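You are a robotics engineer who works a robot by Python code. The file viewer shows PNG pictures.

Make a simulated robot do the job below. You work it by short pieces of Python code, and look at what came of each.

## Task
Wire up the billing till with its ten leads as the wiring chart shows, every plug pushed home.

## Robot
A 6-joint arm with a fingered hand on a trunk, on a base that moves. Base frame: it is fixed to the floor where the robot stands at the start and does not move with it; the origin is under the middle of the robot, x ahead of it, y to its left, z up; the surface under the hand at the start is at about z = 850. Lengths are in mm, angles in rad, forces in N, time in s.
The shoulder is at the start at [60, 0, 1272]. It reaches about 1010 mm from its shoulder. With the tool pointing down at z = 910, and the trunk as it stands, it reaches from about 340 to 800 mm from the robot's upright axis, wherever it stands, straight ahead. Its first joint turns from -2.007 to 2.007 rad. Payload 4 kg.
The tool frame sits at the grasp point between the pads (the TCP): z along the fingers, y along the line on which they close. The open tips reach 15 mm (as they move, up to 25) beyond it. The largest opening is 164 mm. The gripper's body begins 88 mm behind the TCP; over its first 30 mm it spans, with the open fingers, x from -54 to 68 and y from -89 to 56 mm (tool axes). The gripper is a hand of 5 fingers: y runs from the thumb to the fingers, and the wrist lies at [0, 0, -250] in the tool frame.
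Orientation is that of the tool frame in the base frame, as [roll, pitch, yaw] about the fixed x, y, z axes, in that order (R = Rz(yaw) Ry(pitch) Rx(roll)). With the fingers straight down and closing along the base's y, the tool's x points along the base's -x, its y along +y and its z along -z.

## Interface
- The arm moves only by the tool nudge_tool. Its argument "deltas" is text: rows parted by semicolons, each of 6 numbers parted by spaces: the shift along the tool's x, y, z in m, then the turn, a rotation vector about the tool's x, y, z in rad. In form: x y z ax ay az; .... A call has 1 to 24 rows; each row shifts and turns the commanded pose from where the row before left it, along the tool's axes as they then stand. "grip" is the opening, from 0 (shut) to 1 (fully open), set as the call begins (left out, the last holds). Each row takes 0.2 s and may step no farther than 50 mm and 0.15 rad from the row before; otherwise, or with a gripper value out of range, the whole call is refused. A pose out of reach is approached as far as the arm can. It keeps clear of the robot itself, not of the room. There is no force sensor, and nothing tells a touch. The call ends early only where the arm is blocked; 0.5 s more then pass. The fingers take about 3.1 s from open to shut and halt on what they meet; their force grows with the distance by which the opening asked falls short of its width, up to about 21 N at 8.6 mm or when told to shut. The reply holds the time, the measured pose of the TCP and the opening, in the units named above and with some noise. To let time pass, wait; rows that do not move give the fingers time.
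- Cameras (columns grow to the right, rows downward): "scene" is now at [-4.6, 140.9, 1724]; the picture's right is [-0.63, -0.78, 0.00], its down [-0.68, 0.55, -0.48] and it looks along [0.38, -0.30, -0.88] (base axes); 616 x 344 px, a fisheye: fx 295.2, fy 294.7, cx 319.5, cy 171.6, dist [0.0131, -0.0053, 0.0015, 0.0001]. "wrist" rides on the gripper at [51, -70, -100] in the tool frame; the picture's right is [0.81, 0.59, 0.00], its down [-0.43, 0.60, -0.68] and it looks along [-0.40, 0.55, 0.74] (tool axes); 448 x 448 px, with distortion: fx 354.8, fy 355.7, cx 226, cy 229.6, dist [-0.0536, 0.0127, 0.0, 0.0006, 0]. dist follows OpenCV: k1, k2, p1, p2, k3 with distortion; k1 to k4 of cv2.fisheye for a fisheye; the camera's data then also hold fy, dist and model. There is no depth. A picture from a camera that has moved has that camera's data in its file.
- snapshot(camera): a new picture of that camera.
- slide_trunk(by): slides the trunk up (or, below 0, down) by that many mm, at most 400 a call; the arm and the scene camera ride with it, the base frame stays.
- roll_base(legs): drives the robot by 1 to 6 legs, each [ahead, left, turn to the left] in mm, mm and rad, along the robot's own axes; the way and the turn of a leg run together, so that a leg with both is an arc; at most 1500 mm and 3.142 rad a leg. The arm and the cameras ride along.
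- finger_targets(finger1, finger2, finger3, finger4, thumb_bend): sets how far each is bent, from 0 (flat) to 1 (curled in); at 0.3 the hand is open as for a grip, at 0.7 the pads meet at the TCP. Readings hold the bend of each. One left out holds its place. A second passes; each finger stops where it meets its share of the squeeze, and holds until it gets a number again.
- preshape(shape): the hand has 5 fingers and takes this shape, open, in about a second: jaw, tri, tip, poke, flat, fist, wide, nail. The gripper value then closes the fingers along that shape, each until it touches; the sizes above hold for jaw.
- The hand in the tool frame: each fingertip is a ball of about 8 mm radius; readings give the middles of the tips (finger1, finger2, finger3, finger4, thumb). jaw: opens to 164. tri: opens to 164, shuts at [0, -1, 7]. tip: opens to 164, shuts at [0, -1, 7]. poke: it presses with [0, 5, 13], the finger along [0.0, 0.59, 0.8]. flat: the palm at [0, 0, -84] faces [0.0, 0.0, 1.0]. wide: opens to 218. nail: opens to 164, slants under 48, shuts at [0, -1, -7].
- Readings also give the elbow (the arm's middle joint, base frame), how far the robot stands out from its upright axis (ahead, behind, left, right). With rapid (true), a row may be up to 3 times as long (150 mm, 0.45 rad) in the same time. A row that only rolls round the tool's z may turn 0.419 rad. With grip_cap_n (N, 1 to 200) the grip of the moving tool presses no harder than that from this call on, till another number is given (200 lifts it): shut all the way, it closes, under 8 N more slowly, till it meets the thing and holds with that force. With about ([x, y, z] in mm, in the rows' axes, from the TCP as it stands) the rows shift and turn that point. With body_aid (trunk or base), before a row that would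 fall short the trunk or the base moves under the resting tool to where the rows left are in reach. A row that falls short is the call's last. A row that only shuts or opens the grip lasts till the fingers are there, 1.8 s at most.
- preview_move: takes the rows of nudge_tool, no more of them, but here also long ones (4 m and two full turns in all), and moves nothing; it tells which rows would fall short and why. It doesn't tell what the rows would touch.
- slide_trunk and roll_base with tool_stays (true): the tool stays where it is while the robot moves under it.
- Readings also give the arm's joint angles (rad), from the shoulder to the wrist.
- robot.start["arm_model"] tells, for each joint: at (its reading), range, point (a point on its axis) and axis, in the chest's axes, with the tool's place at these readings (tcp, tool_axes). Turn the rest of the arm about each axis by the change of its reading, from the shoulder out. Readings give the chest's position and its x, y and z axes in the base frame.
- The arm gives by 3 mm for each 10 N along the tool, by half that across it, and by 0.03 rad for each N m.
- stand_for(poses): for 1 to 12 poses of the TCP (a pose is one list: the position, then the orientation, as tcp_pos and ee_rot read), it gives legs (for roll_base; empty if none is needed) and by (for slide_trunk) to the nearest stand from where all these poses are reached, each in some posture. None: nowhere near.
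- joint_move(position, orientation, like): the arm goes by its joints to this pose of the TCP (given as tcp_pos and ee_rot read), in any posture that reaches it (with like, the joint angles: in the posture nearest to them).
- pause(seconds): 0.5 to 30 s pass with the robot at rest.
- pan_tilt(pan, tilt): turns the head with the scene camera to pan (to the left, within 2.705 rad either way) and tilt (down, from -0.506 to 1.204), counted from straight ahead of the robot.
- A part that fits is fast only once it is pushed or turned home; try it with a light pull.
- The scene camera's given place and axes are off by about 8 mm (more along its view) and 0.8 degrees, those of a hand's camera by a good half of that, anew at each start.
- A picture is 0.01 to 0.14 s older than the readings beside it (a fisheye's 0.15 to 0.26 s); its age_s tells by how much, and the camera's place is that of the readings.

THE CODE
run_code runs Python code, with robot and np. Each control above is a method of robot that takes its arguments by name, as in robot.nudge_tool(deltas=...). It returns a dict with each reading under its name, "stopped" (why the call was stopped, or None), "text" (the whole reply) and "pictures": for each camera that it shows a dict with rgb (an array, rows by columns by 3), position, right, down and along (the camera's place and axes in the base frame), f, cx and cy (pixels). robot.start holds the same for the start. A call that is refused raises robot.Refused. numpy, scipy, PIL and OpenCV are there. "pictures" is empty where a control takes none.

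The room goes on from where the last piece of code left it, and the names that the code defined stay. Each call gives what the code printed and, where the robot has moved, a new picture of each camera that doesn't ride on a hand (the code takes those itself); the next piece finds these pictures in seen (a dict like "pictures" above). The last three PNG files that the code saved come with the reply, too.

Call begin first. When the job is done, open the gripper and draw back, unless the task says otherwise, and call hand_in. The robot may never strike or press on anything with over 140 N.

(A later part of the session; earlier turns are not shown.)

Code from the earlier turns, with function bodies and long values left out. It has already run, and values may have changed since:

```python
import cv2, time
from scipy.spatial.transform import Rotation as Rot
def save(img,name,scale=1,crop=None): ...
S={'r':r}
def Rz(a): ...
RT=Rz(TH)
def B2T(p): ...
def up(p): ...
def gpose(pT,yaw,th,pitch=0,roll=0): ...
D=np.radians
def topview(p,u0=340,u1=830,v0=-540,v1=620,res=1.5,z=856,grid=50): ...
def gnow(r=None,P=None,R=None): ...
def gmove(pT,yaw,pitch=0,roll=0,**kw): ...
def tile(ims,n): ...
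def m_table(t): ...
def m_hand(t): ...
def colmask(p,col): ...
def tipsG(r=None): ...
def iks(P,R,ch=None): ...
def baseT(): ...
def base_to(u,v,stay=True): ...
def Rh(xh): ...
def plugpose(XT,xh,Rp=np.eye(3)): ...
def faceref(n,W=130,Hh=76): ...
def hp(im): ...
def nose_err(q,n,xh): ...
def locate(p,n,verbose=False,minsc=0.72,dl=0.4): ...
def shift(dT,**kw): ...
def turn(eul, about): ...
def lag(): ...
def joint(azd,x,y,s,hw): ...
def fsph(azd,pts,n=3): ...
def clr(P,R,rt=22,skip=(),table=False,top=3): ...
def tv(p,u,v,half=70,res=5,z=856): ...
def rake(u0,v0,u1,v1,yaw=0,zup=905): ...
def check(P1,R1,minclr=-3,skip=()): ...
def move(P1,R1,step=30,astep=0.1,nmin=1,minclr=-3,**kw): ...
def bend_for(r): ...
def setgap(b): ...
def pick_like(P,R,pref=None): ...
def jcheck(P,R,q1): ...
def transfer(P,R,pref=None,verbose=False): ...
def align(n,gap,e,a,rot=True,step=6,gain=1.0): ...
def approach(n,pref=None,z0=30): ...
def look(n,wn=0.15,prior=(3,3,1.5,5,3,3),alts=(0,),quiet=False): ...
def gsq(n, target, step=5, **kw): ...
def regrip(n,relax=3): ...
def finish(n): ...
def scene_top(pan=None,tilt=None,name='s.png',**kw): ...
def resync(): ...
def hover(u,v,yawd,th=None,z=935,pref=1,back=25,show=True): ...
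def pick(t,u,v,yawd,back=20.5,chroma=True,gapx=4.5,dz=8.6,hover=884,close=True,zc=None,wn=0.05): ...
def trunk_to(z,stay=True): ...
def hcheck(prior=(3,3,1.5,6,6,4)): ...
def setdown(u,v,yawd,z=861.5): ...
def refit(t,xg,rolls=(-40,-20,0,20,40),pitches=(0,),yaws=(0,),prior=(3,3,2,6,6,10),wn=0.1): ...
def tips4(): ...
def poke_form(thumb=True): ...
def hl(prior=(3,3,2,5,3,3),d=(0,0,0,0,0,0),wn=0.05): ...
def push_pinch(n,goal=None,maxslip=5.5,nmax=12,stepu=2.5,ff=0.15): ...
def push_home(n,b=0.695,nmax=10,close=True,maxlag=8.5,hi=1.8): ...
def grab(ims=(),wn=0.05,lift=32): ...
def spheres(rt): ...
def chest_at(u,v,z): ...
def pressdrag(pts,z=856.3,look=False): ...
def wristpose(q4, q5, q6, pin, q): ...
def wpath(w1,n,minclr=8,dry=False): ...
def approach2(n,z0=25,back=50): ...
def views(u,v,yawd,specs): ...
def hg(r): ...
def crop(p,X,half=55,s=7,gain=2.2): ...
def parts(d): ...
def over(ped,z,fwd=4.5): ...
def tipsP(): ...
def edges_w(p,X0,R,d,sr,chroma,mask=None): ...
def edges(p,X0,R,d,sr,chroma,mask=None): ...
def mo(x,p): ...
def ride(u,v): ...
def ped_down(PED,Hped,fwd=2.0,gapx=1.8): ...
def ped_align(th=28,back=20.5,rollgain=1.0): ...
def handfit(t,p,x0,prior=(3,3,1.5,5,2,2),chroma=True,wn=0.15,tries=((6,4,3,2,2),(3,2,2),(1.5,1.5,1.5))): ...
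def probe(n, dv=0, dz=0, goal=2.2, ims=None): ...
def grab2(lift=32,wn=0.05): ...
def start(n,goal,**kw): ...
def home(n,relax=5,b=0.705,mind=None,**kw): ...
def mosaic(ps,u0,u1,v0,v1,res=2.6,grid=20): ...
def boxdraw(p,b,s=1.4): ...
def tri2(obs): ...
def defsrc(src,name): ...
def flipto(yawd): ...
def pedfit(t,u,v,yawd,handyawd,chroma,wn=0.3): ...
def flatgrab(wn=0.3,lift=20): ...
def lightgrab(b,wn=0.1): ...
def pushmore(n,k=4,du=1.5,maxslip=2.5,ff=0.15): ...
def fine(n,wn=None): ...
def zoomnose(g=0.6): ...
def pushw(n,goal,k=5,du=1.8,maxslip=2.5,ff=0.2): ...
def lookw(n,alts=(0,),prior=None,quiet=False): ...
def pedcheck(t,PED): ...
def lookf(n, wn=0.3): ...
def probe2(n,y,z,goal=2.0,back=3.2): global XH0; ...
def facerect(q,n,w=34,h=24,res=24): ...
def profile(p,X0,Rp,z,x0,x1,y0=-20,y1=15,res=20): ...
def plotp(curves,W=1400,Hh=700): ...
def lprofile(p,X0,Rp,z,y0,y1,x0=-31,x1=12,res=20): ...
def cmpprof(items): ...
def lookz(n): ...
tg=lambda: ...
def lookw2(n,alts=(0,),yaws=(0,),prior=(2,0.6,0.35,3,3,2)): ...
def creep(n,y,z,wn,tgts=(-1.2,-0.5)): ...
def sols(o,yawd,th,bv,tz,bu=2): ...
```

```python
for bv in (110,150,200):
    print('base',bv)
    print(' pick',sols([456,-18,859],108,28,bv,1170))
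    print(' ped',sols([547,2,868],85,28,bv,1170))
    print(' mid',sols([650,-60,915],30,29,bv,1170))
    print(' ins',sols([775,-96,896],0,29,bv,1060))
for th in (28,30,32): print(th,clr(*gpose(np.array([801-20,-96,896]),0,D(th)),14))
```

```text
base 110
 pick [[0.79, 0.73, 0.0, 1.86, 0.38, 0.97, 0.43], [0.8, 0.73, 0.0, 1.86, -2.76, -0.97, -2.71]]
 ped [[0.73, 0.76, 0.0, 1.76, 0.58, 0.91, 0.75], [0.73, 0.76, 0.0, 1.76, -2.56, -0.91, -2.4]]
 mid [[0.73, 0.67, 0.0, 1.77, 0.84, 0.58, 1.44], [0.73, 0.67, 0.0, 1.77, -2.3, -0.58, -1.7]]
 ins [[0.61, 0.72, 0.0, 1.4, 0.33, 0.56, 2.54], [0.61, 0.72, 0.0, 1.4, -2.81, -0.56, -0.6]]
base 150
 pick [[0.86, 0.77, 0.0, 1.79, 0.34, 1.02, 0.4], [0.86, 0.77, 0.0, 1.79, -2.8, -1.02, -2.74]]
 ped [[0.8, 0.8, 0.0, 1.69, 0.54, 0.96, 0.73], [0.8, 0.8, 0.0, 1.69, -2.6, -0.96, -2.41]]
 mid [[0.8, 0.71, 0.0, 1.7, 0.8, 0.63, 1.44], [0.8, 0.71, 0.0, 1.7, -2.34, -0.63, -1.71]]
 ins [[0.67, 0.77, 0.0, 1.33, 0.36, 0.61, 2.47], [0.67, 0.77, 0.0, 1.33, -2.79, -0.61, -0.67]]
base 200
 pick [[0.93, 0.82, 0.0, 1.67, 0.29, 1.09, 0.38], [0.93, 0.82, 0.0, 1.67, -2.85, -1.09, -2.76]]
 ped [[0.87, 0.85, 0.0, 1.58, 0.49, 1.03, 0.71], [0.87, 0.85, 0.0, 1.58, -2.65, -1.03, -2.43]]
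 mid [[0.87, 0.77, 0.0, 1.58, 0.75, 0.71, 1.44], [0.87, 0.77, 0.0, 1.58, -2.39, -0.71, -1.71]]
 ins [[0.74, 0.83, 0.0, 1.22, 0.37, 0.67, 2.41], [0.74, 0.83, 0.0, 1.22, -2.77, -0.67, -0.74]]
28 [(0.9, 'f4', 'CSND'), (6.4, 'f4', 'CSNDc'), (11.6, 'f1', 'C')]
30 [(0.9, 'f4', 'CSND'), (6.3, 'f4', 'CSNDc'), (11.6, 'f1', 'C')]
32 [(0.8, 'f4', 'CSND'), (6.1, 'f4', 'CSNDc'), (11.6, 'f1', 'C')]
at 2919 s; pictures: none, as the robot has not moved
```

```python
S['th']=D(28)
gmove([600,-400,1010],0,step=30)
transfer(*gpose(np.array([520,-330,1000]),D(88),S['th']),1)
ride(2,140); print(gnow())
hover(548,21,85,28,z=940,show=False)
save(topview(S['p'],420,640,-130,110,3.2,856,20),'a.png')
```

```text
to [0.79 0.52 0.   1.76 0.46 1.17 0.8 ] (89.4, 'f1', 'tray') 970 
base (array([  1.576, 140.147]), -0.001) [0.794, 0.511, 0.0, 1.761, 0.456, 1.168, 0.799]
(array([ 525.367,   -6.021, 1000.251]), array([88.109,  0.12 ,  0.057]))
clear at pick [(10.0, 'c2', 'table'), (10.0, 'c3', 'table')]
to [0.78 0.64 0.   1.73 0.51 1.06 0.8 ] (91.0, 'c2', 'table') 940
at 2932 s; pictures: scene, a.png
```

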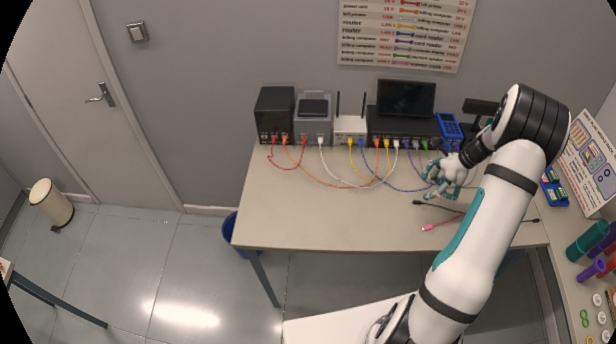

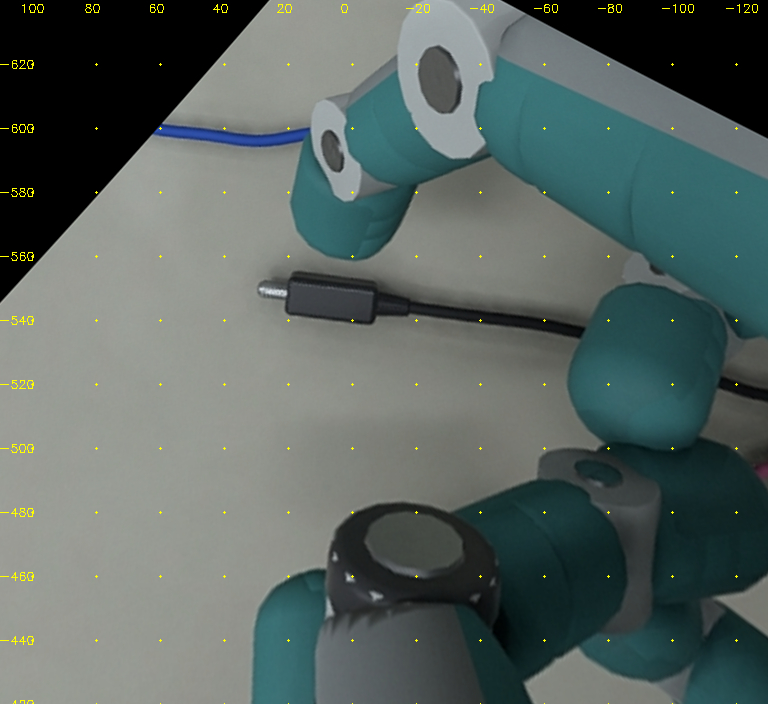

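```python
PED=pedfit('bar',548.5,20,84,84,False)
shift([0,0,50],step=25)
hover(450,0,108,28,z=935,show=False)
save(tv(S['p'],450,-10,70,5),'b.png')
```

```text
ped [549.3  19.3 856.2  82.7   0.    0. ] (132, 0.167)
clear at pick [(10.0, 'c2', 'table'), (10.0, 'c3', 'table')]
to [0.84 0.6  0.   1.83 0.32 1.14 0.46] (86.0, 'c2', 'table') 935
at 2938 s; pictures: scene, a.png, b.png
```

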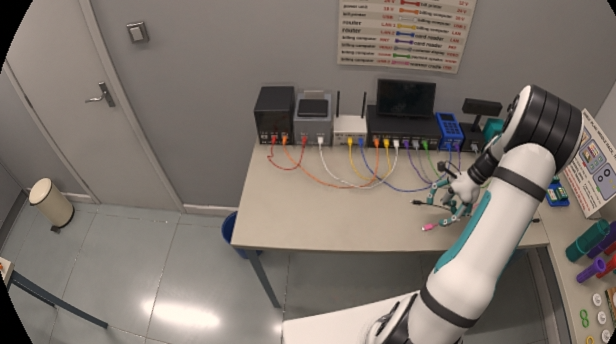

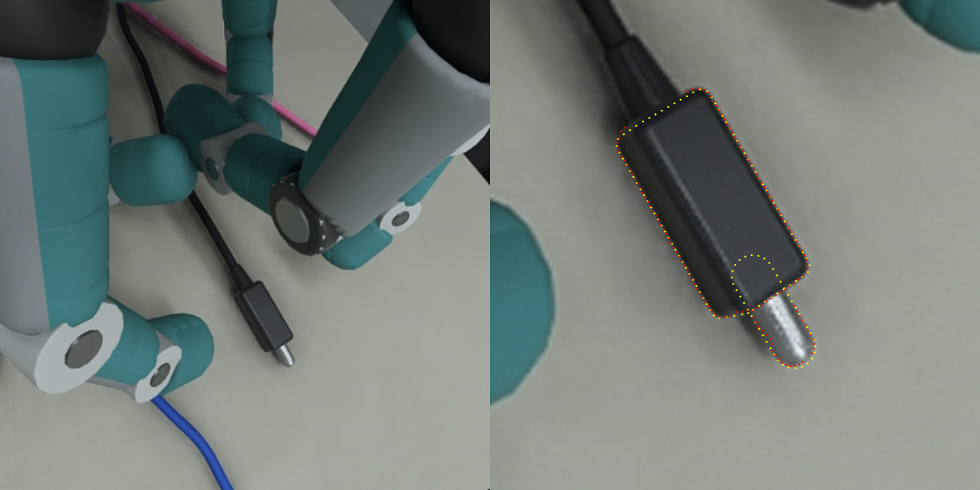

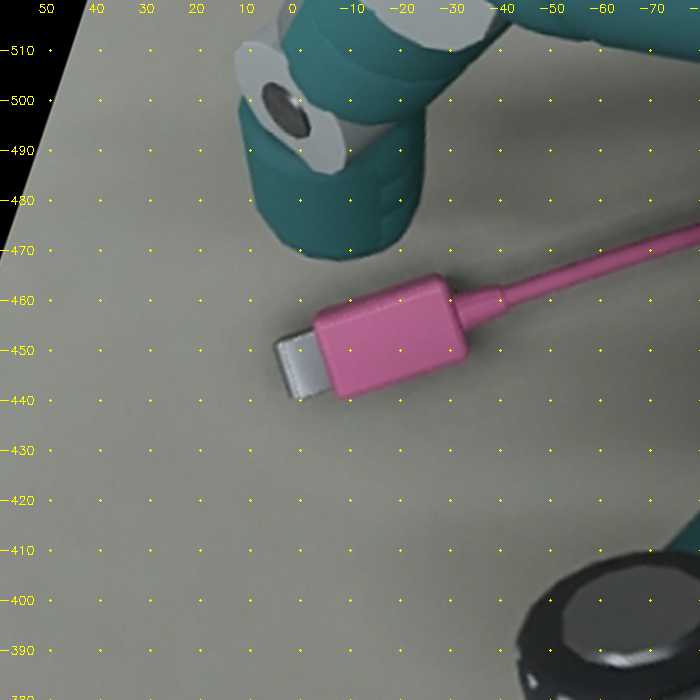

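```python
pick('usb',449,-5,108,back=19,dz=7.6,gapx=1.5,close=False,chroma=True,wn=0.2)
```

```text
table [448.8  -3.8 855.9 108.2   0.   -0. ] (157, 0.146)
low [ 18.2   0.5 -15.8   0.4   0.    0. ] (139, 0.14, 81)
down 858.3 [19.4 -0.3 -3.8  0.7  0.   0. ] (150, 0.153, 89) [[-1.9, -18.5, 0.1], [0.8, 16.6, 0.3]]
at 2945 s; pictures: scene, b.png
```

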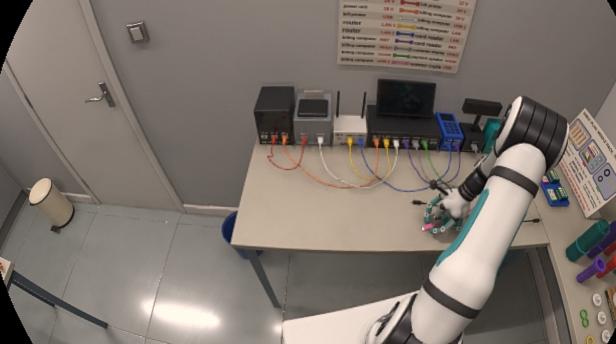

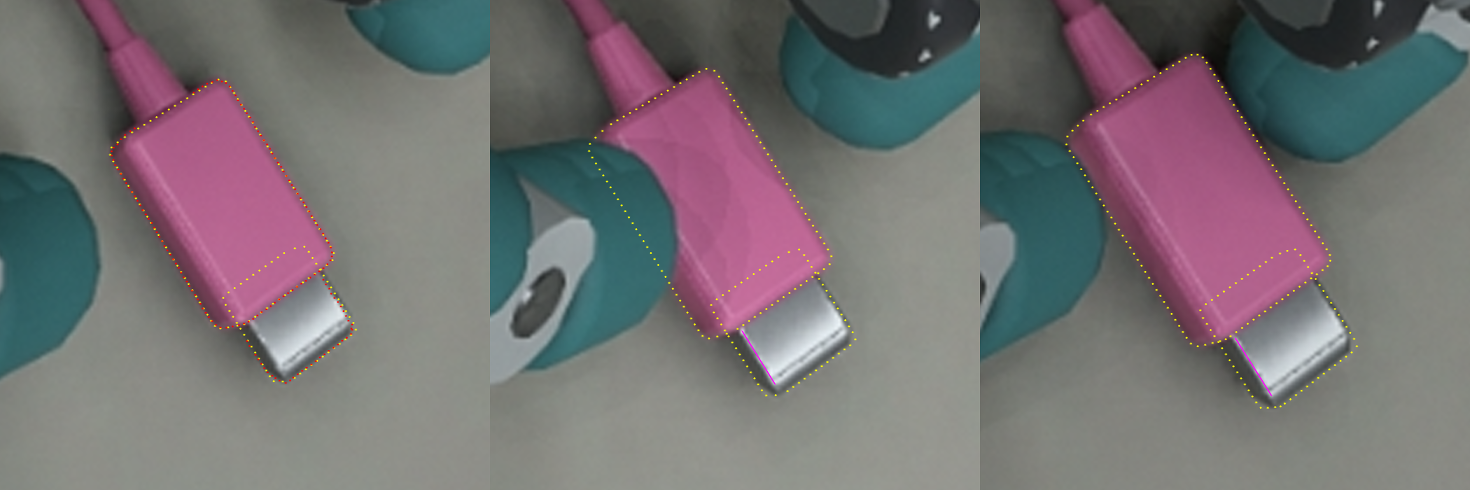

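```python
shift(Rz(D(108))@np.array([0,1.0,0]),step=2); S['xh'][1]-=1.0; hl(wn=0.2)
lightgrab(0.705,wn=0.2); print(S['r']['bend'])
```

```text
hand [19.  -1.9 -3.5  4.2  1.   0. ] (0.153, 80) [[-1.6, -18.5, 0.4], [0.6, 14.3, 1.1]] tips over centre 3.9 gap 32.9 z 859.6
hand [20.6  0.5 -5.8  5.5  0.4  0. ] (0.141, 33) [[1.7, -15.0, -1.3], [1.2, 14.4, -2.2]] tips over centre 3.9 gap 29.4 z 861.7
hand [20.5  0.7 -8.1  5.8  2.3  0. ] (0.14, 66) [[-0.5, -15.2, -3.5], [-0.6, 14.2, -3.8]] tips over centre 3.6 gap 29.4 z 863.5
hand [ 17.9  -1.  -11.8   0.5   1.9   0. ] (0.158, 69) [[-2.4, -14.5, -6.3], [-2.4, 13.6, -5.5]] tips over centre 5.3 gap 28.1 z 868.0
hand [ 17.5  -1.4 -12.3  -0.6   2.4   0. ] (0.143, 72) [[-2.4, -14.5, -6.3], [-2.4, 13.6, -5.5]] tips over centre 5.5 gap 28.1 z 872.7
hand [ 17.5  -1.4 -12.1  -0.6   2.    0. ] (0.14, 72) [[-2.4, -14.5, -6.3], [-2.4, 13.6, -5.5]] tips over centre 5.5 gap 28.1 z 883.4
[[-20.0, -13.3, 5.1], [-20.3, 14.8, 5.9]]
[0.65, 0.76, 0.76, 0.65, 1.0]
at 2958 s; pictures: scene, a.png
```

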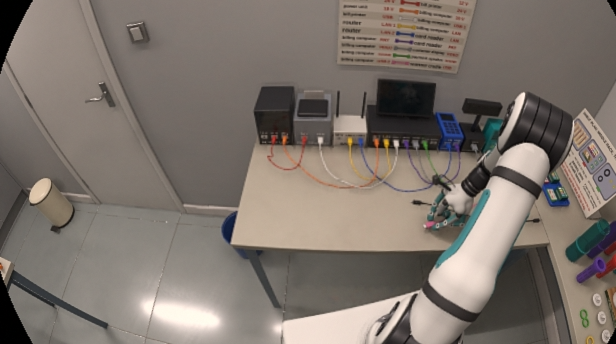

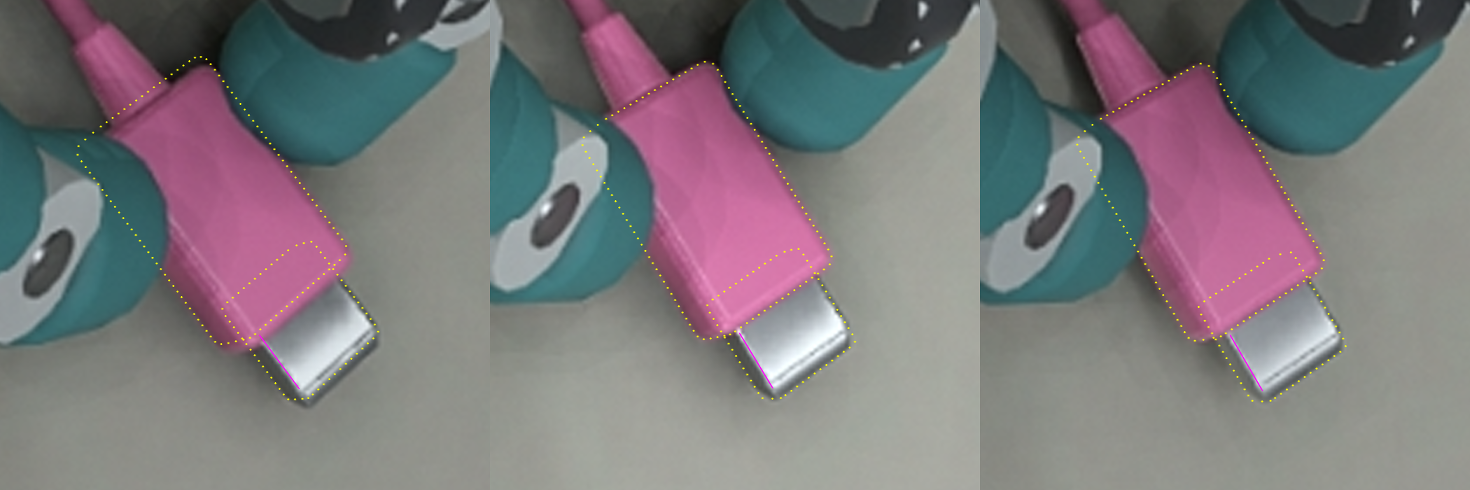

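```python
gmove([470,-14,874],D(102),step=5,astep=0.025); hl(wn=0.2)
gmove([512,0,874],D(86),step=5,astep=0.025); im=hl(wn=0.2)
save(np.hstack([cv2.resize(up(S['p']),(700,700)),im]),'a.png',0.75)
```

```text
hand [ 17.4  -1.4 -12.1  -0.6   2.4   0. ] (0.148, 71) [[-2.4, -14.5, -6.3], [-2.4, 13.6, -5.5]] tips over centre 5.5 gap 28.1 z 875.4
hand [ 17.4  -1.4 -12.1  -0.6   2.2   0. ] (0.136, 72) [[-2.4, -14.5, -6.3], [-2.4, 13.6, -5.5]] tips over centre 5.4 gap 28.1 z 875.7
at 2963 s; pictures: scene, a.png
```

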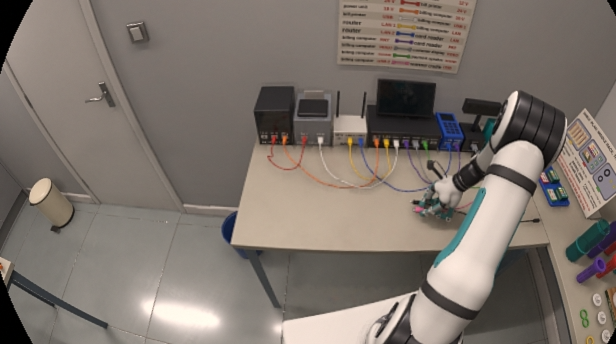

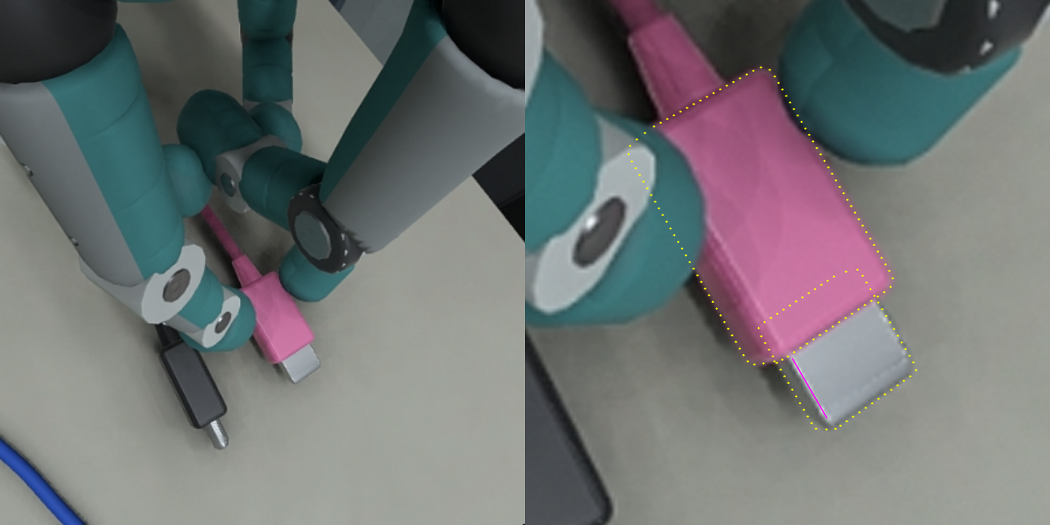

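```python
o,yh=over(PED,890,1.5); print(o,np.degrees(yh))
gmove([512,2,890],D(84),step=5); gmove(o+[24,0,2],yh-D(6),step=5,astep=0.025); gmove(o+[0,0,0],yh+D(1),step=5,astep=0.025); im=hl(wn=0.2)
save(np.hstack([cv2.resize(up(S['p']),(700,700)),pedcheck('bar',PED),im]),'a.png',0.75)
```

```text
[546.022   3.605 890.   ] 83.32192913263721
hand [ 17.6  -1.5 -11.7  -0.7   1.2   0. ] (0.152, 69) [[-2.4, -14.5, -6.3], [-2.4, 13.6, -5.5]] tips over centre 5.4 gap 28.1 z 889.6
at 2969 s; pictures: scene, a.png
```

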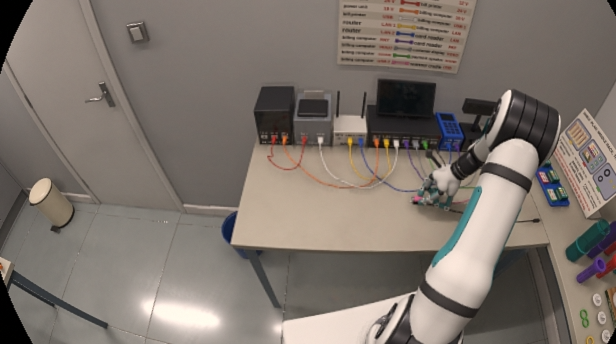

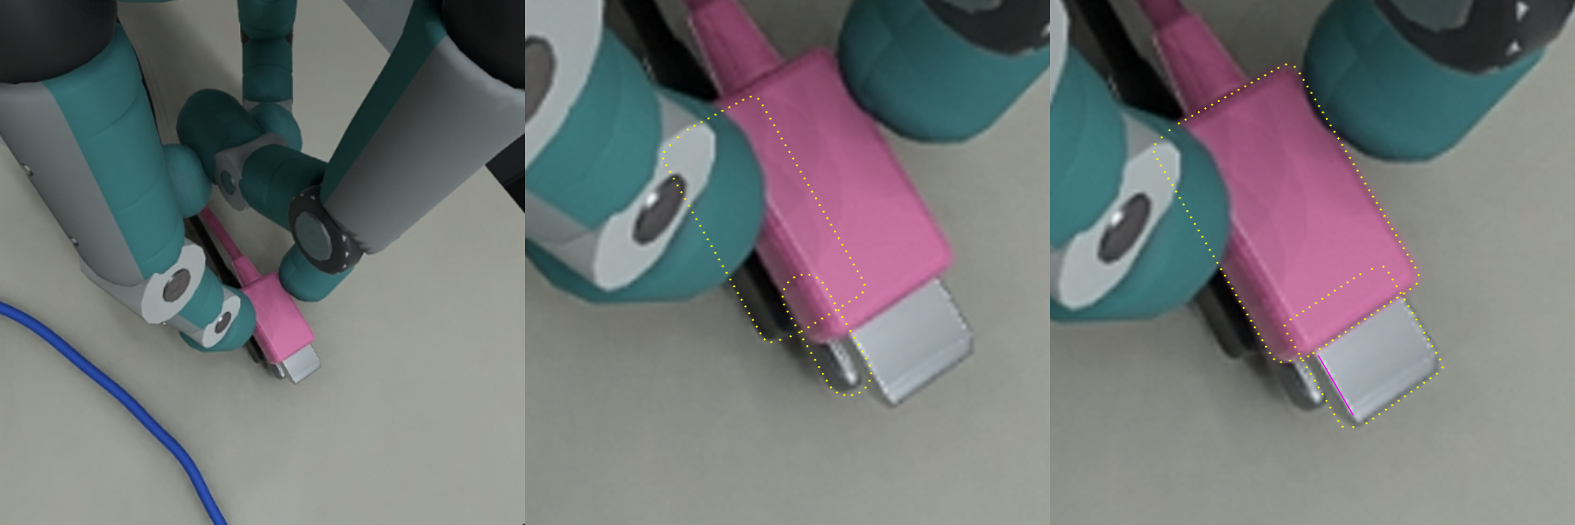

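```python
S['wn']=0.2
ped_down(PED,11.7,fwd=1.5,press=3,gapx=1.3)
```

```text
hand [ 17.6  -1.5 -11.6  -0.9   0.4   0. ] (0.149, 70) [[-2.4, -14.5, -6.3], [-2.4, 13.6, -5.5]] tips over centre 5.6 gap 28.1 z 890.5
err [ 0.6 -0.9 -0.1]
refit [15.8  0.  -7.2  5.3  0.1 -0. ] (79, 0.139, 38) [[0.3, -18.1, 0.6], [1.2, 17.0, 0.7]]
[[-17.1, -16.6, 7.8], [-13.0, 18.3, 7.8]]
on [548.4  19.5 868.6  88.9  -0.1  -0.1] expected z 866.9
at 2974 s; pictures: scene, b.png
```

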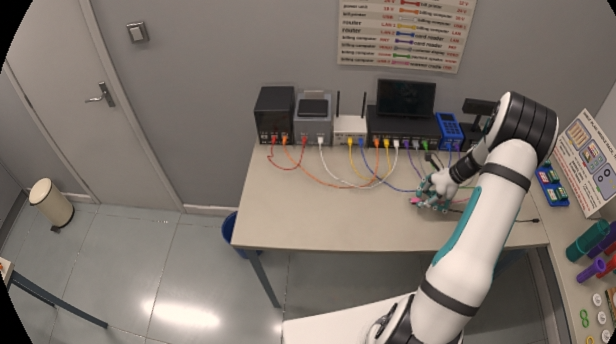

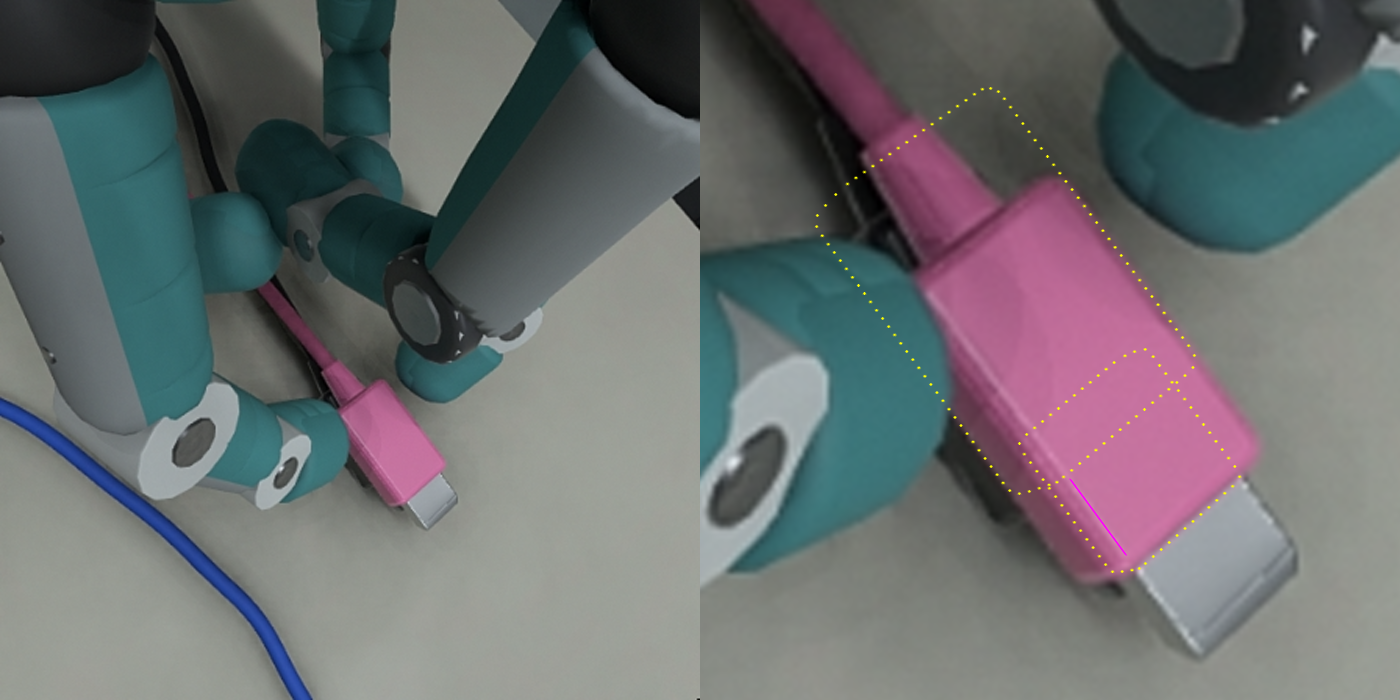

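```python
t='usb'
im=refit(t,np.array([24,1,-8,7,0,0]),rolls=(0,),yaws=(-3,0,3),pitches=(0,4),wn=0.2,prior=(3,3,2,8,4,5)); print(tipsP())
X0,Rp,_=m_hand(t)(S['xh'],S['p']); S['on']=np.r_[B2T(X0),np.degrees(Rot.from_matrix(RT.T@Rp).as_euler('ZYX'))]; print('on',S['on'].round(1))
save(np.hstack([pedcheck('bar',PED),im]),'b.png')
```

```text
refit [24.4  0.9 -7.4  5.6  0.8 -0. ] (155, 0.13, 97) [[0.3, -18.1, 0.6], [1.2, 17.0, 0.7]]
[[-25.9, -16.5, 7.7], [-21.6, 18.3, 7.7]]
on [548.4  28.1 868.5  89.3   0.5  -0.1]
at 2975 s; pictures: scene, b.png
```

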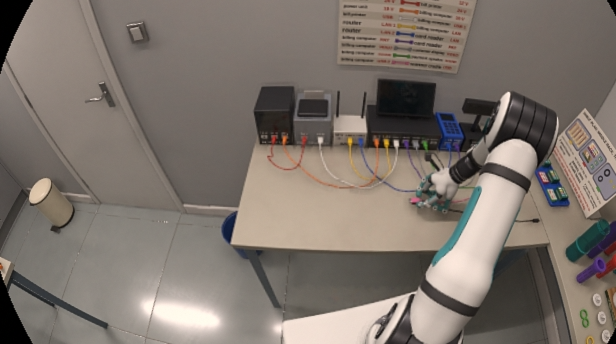

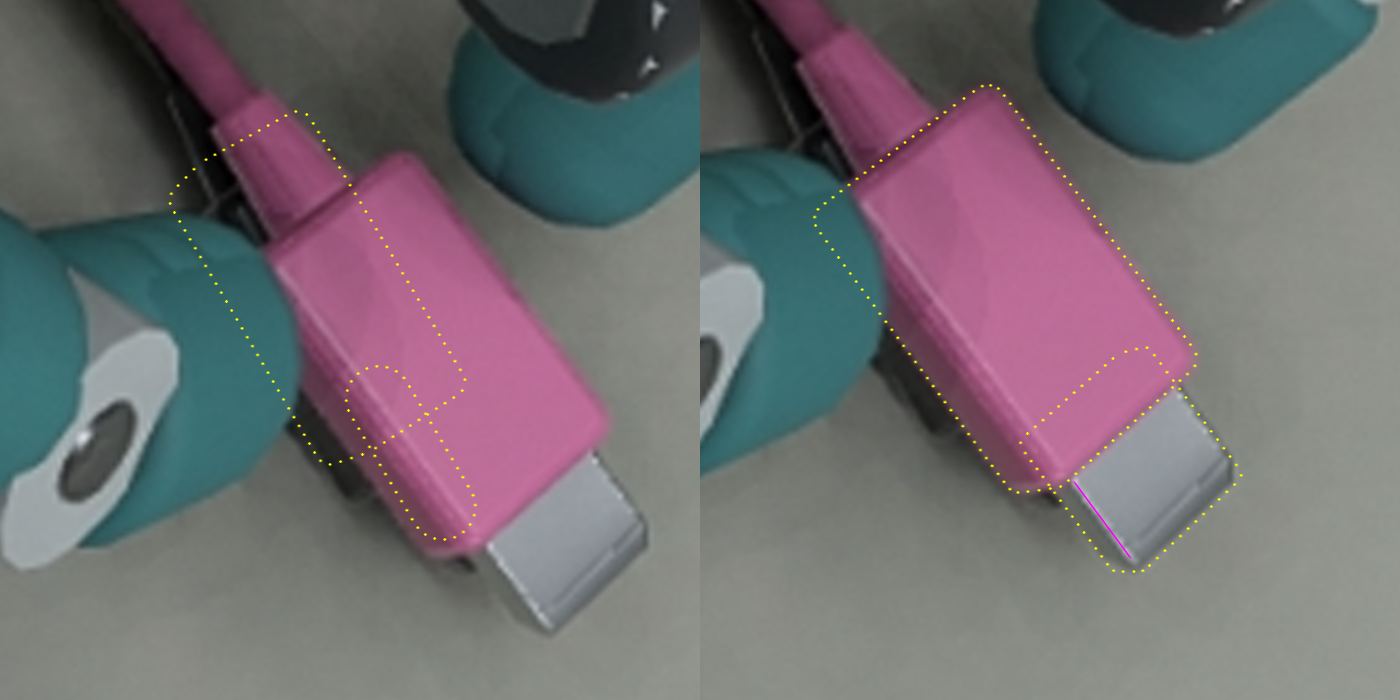

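```python
S['on'][4:]=0; S['on'][2]=868.3
ped_align(29,21,0); S['xh'][5]=0; im=hl(wn=0.2); print(tipsP())
```

```text
refit [21.4  0.1  1.4  0.7  0.7 -0. ] (152, 0.161, 87) [[0.3, -18.1, 0.6], [1.2, 17.0, 0.7]]
[[-21.3, -18.0, -1.0], [-20.0, 17.1, -0.9]]
on [549.5  28.6 868.5  89.7   0.8   0.2]
hand [21.4  0.2  1.3  0.8  0.7 -0. ] (0.155, 88) [[0.3, -18.1, 0.6], [1.2, 17.0, 0.7]] tips over centre -0.9 gap 35.1 z 867.2
[[-21.3, -18.0, -0.9], [-19.9, 17.1, -0.9]]
at 2977 s; pictures: scene, b.png
```

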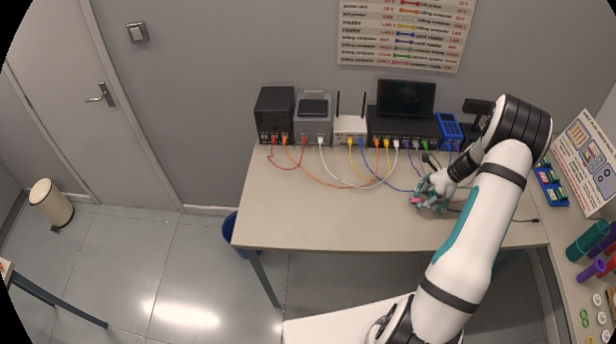

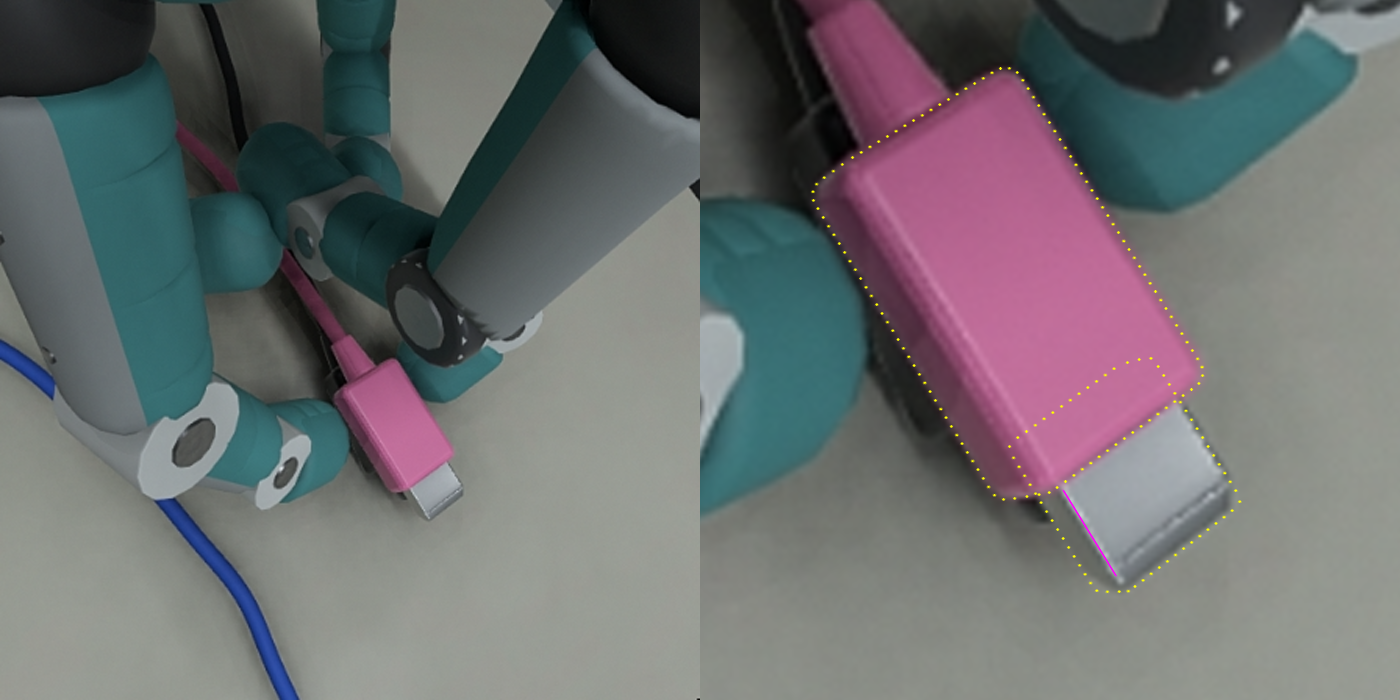

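```python
shift(Rz(D(89))@np.array([0,1.2,0.4]),step=2); S['xh'][1]-=1.2; S['xh'][2]-=0.4
grab(wn=0.2,lift=20); print(tipsP())
```

```text
hand [18.1 -0.7  2.   2.   2.2 -0. ] (0.143, 71) [[-2.5, -14.2, 0.9], [-2.9, 14.1, 0.5]] tips over centre -2.0 gap 28.3 z 867.3
hand [17.2 -0.2  1.1  3.2  2.5 -0. ] (0.15, 66) [[-3.2, -14.0, -0.2], [-4.0, 13.0, 0.2]] tips over centre -2.0 gap 27.0 z 892.6
[[-21.1, -12.7, -2.2], [-20.4, 14.3, -1.8]]
at 2984 s; pictures: scene, b.png
```

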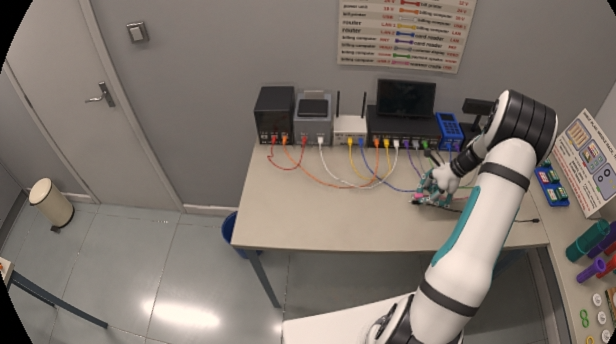

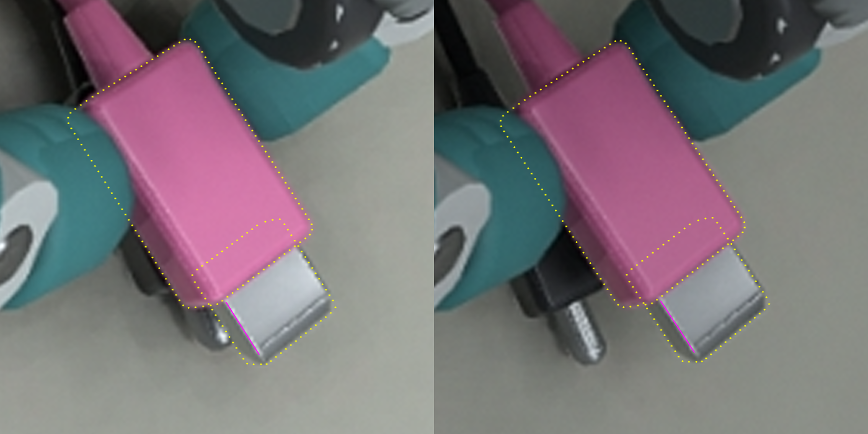

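```python
gmove([560,5,918],D(84),step=10)
gmove([620,-25,925],D(55),step=12,astep=0.05); hl(wn=0.2)
gmove([675,-70,925],D(25),step=12,astep=0.05)
gmove([705,-92,925],D(2),step=12,astep=0.05); im=hl(wn=0.2)
trunk_to(1065); resync(); im=hl(wn=0.2); print(S['r']['joint angles'],gnow())
save(np.hstack([cv2.resize(up(S['p']),(700,700)),im]),'a.png',0.75)
```

```text
hand [17.2 -0.1  1.2  3.2  2.5 -0. ] (0.134, 72) [[-3.2, -14.0, -0.2], [-4.0, 13.0, 0.2]] tips over centre -2.1 gap 27.0 z 924.2
hand [17.2 -0.1  1.5  3.4  2.  -0. ] (0.125, 72) [[-3.2, -14.0, -0.2], [-4.0, 13.0, 0.2]] tips over centre -2.2 gap 27.0 z 924.4
hand [17.2 -0.1  1.6  3.4  1.7 -0. ] (0.131, 72) [[-3.2, -14.0, -0.2], [-4.0, 13.0, 0.2]] tips over centre -2.2 gap 27.0 z 924.7
[0.7, 0.55, 0.0, 1.627, 0.449, 0.557, 2.321] (array([705.137, -91.858, 925.305]), array([ 1.879, -0.026,  0.286]))
at 2997 s; pictures: scene, a.png
```

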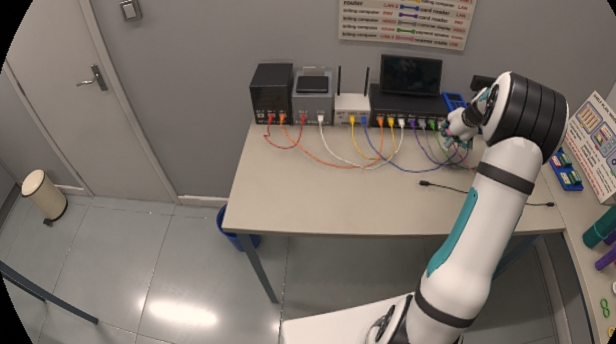

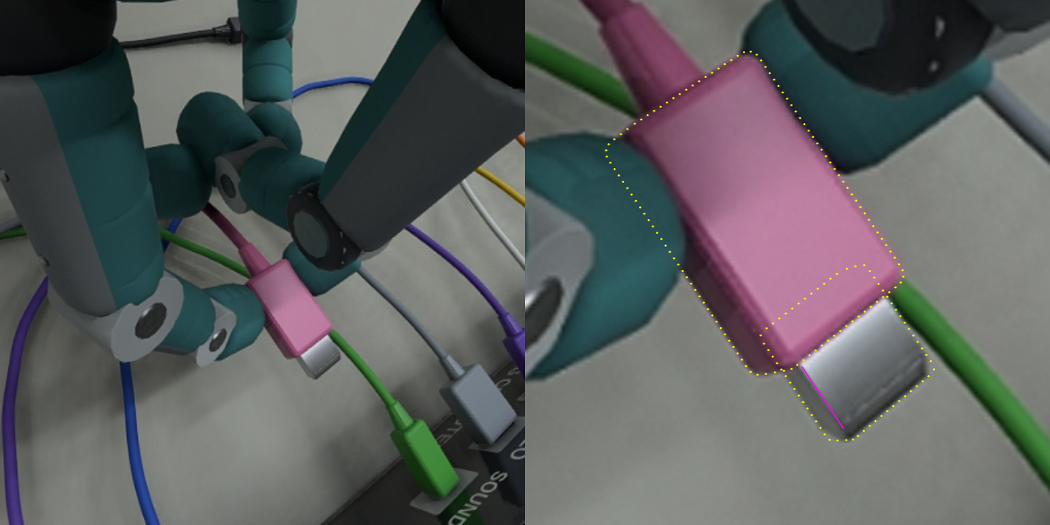

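```python
approach2('CU2')
save(np.hstack([cv2.resize(up(S['p']),(700,700),interpolation=cv2.INTER_CUBIC),S['im']]),'b.png')
```

```text
hand [17.2 -0.1  1.6  3.4  1.5 -0. ] (131, 0.123, 73)
hand [17.2 -0.1  1.5  3.2  1.7 -0. ] (0.12, 72) loc ([-0.3, 1.8, -0.4], 5, 0.11) NOSE [-19.7   0.3  -1.3] [-0.1  0.2 -0.2] lag [-0.3 -0.4  1.2] tips [-3.6 -0.5  0. ]
hand [17.2 -0.1  1.5  3.3  1.8 -0. ] (0.112, 76) loc ([0.7, 1.6, -0.2], 5, 0.12) NOSE [-9.6  0.   0.7] [-0.1  0.3  0.3] lag [-0.8 -0.5  0.3] tips [-3.6 -0.5  0. ]
hand [17.2 -0.1  1.5  3.3  1.5 -0. ] (0.124, 71) loc ([0.5, 1.8, -0.7], 5, 0.16) NOSE [-2.4 -0.3 -0.2] [-0.2  0.   0.3] lag [-0.9 -0.3  0.7] tips [-3.6 -0.5  0. ]
[0.648, 0.73, 0.0, 1.417, 0.365, 0.515, 2.527]
at 3002 s; pictures: scene, b.png
```

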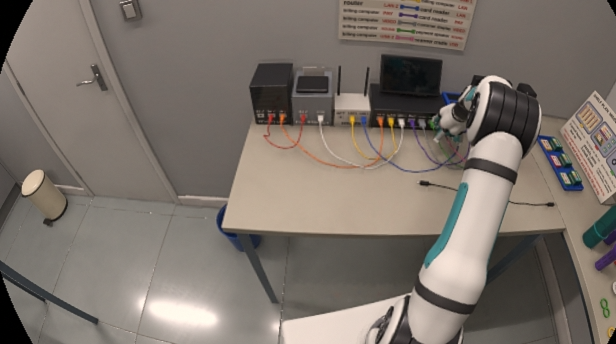

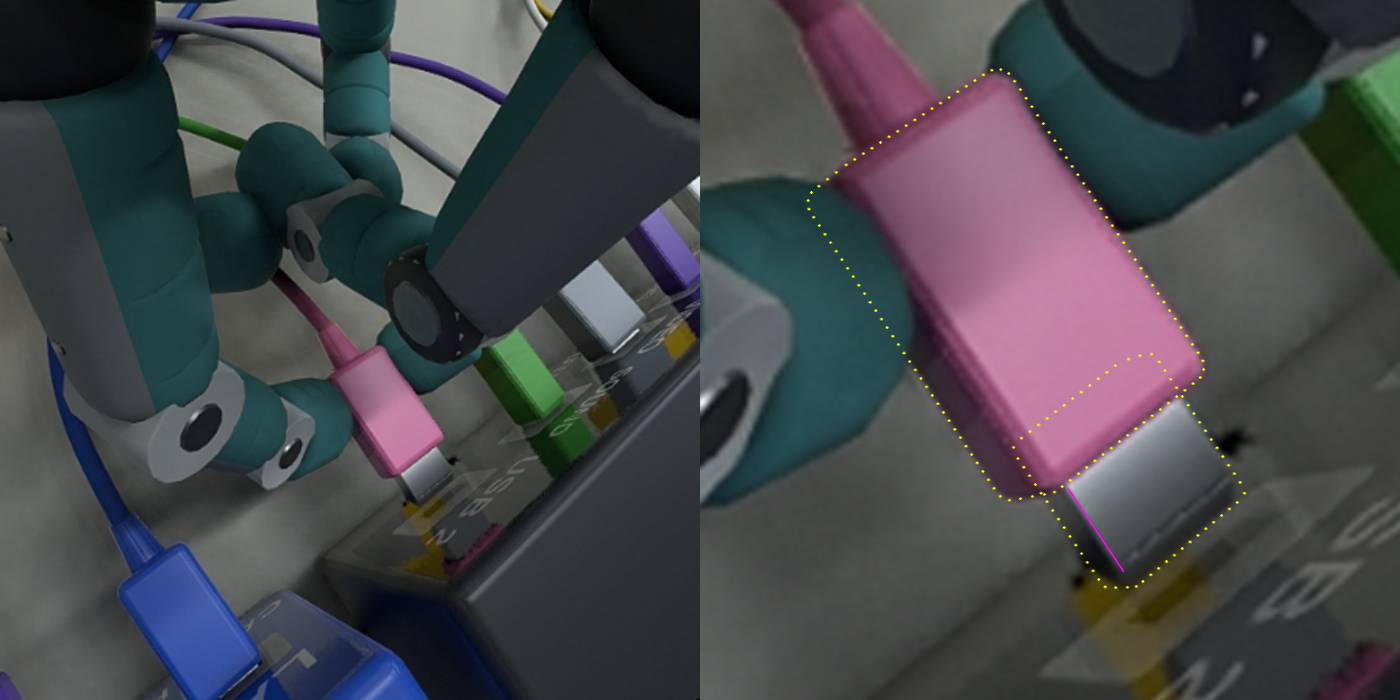

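```python
shift([0.8,0.2,0.4],step=2,minclr=-6); e,a=look('CU2',0.1)
push_pinch('CU2',goal=4.2,maxslip=2.5,stepu=1.8,nmax=6)
```

```text
hand [17.2 -0.1  1.5  3.3  1.7 -0. ] (0.127, 70) loc ([0.4, 1.3, -0.4], 4, 0.05) NOSE [-1.1  0.3 -0.2] [-0.1  0.2  0.3] lag [-1.3 -0.6  0.9] tips [-3.6 -0.5  0. ]
hand [17.2 -0.1  1.5  3.3  1.4 -0. ] (0.121, 74) loc ([-0.5, 1.3, -0.4], 3, 0.07) NOSE [-0.2 -0.2 -0.2] [-0.2 -0.1  0.4] lag [-0.5 -0.3  1. ] tips [-3.6 -0.5  0. ]
hand [16.9 -0.4  1.3  2.4  1.4 -0. ] (0.112, 77) loc ([-0.6, 0.9, -0.9], 3, 0.08) NOSE [0.6 0.  0. ] [-1.  -0.1  0.4] lag [ 0.2 -0.9  0.7] tips [-3.6 -0.5  0. ]
hand [16.  -0.4  1.3  3.   1.3 -0. ] (0.128, 71) loc ([0.8, 1.1, 0.9], 2, 0.05) NOSE [ 1.  -0.1  0.8] [-0.3 -0.2  0.4] lag [ 0.8 -0.5 -0.1] tips [-5.1 -0.7  0.3]
hand [15.2 -0.1  1.1  3.8  1.3 -0. ] (0.114, 72) loc ([0.5, 0.4, 0.4], 2, 0.01) NOSE [1.9 0.3 0.3] [ 0.4 -0.2  0.3] lag [ 0.8 -0.4  0.1] tips [-5.  -1.   0.3]
hand [14.4 -0.3  1.2  3.4  1.  -0. ] (0.138, 65) loc ([0.6, 0.4, 0.5], 2, 0.01) NOSE [2.6 0.3 0.5] [-0.1 -0.5  0.4] lag [ 1.2 -0.6  0.4] tips [-5.9 -0.9 -0.6]
hand [13.6 -0.1  1.1  4.   1.3 -0. ] (0.142, 60) loc ([-0.3, 0.7, 0.6], 2, 0.03) NOSE [2.8 0.3 0.3] [ 0.6 -0.1  0.4] lag [ 1.9 -0.2  0.7] tips [-5.9 -0.9 -0.6]
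slip 1.3
at 3009 s; pictures: scene, b.png
```

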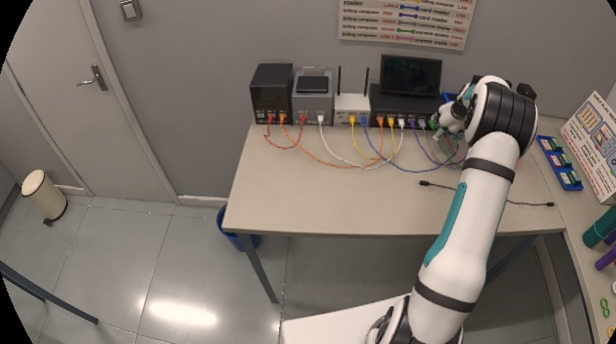

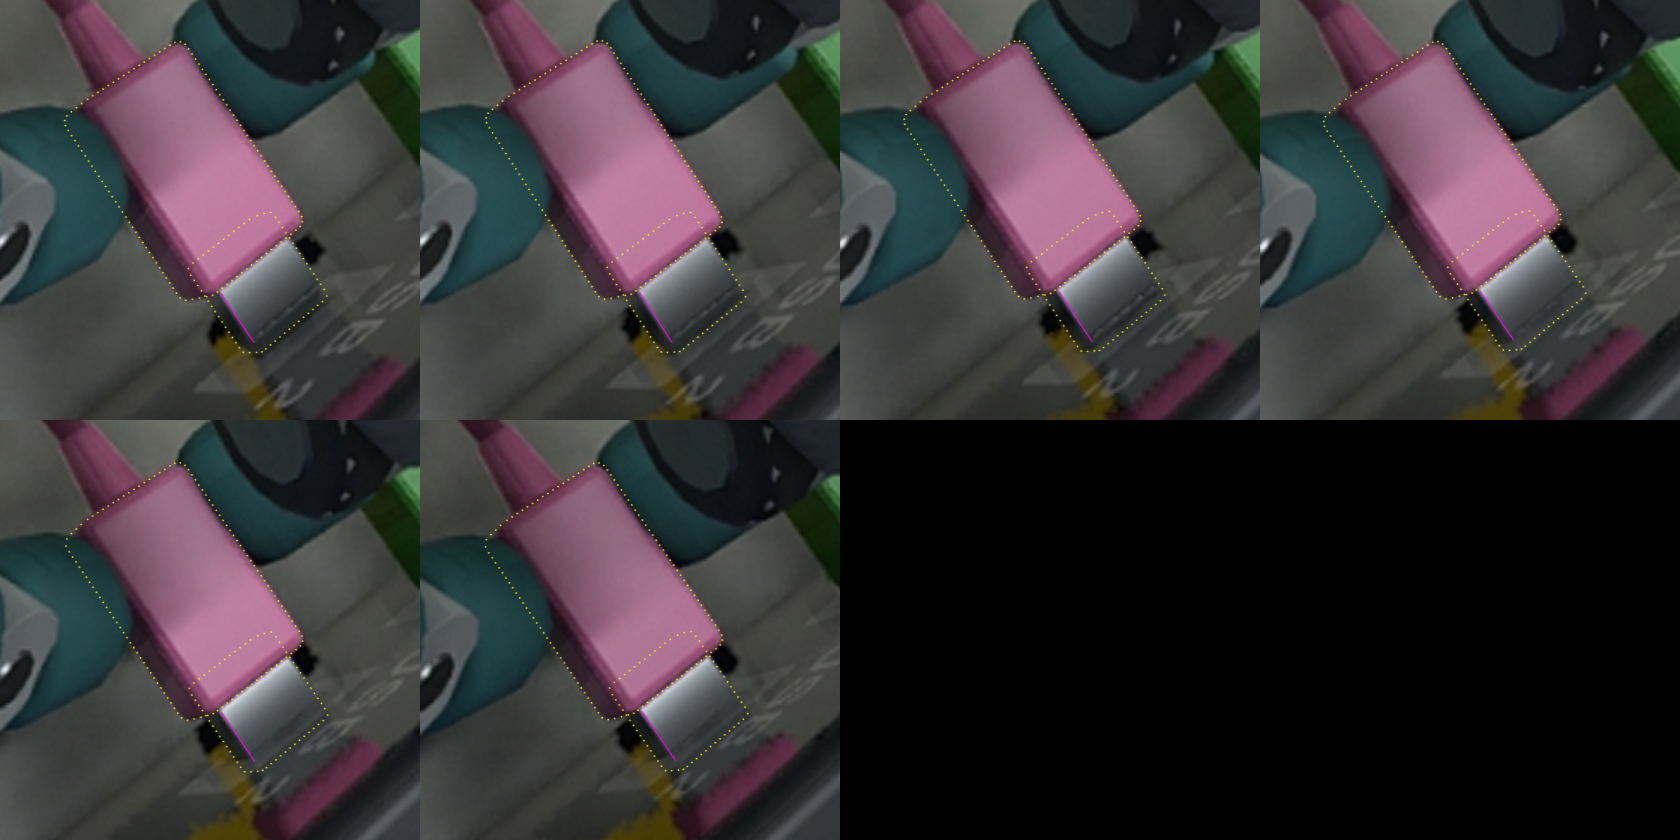

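```python
pushmore('CU2',k=4,du=1.6,ff=0.15)
```

```text
hand [13.2 -0.5  0.7  3.2  1.5 -0. ] (0.15, 63) loc ([-0.7, 1.0, 0.3], 1, 0.0) NOSE [3.6 0.2 0.3] [-0.2  0.1  0.4] lag [ 2.3 -0.5  0.7] tips [-6.6 -1.7 -0.9]
   rel 19.8 [[-19.5, -14.3, -2.6], [-20.1, 14.2, -1.6]]
hand [12.3 -0.3  0.5  3.5  1.4 -0. ] (0.134, 62) loc ([-0.4, 0.7, 0.2], 1, 0.0) NOSE [4.1 0.  0.8] [0.1 0.  0.4] lag [ 2.6 -0.1  0.1] tips [-7.5 -0.9 -0.3]
   rel 19.8 [[-20.0, -13.9, -1.7], [-19.6, 15.2, -0.9]]
hand [11.5 -0.1  0.6  4.6  1.3 -0. ] (0.15, 65) loc ([0.6, 1.4, 0.7], 1, 0.01) NOSE [ 4.3 -0.   0.8] [ 1.2 -0.1  0.5] lag [3.2 0.4 0.3] tips [-8.6 -1.  -0.4]
   rel 20.1 [[-20.3, -13.2, -1.6], [-19.8, 14.6, -1.4]]
hand [10.6 -0.7  0.2  3.6  1.1 -0. ] (0.148, 61) loc ([0.5, 1.3, 0.6], 1, 0.01) NOSE [4.9 0.3 0.2] [ 0.2 -0.2  0.5] lag [ 3.2 -0.2  0.8] tips [-9.1 -1.2 -1.5]
   rel 19.7 [[-19.8, -12.9, -2.2], [-19.5, 14.2, -2.0]]
at 3014 s; pictures: scene, b.png
```

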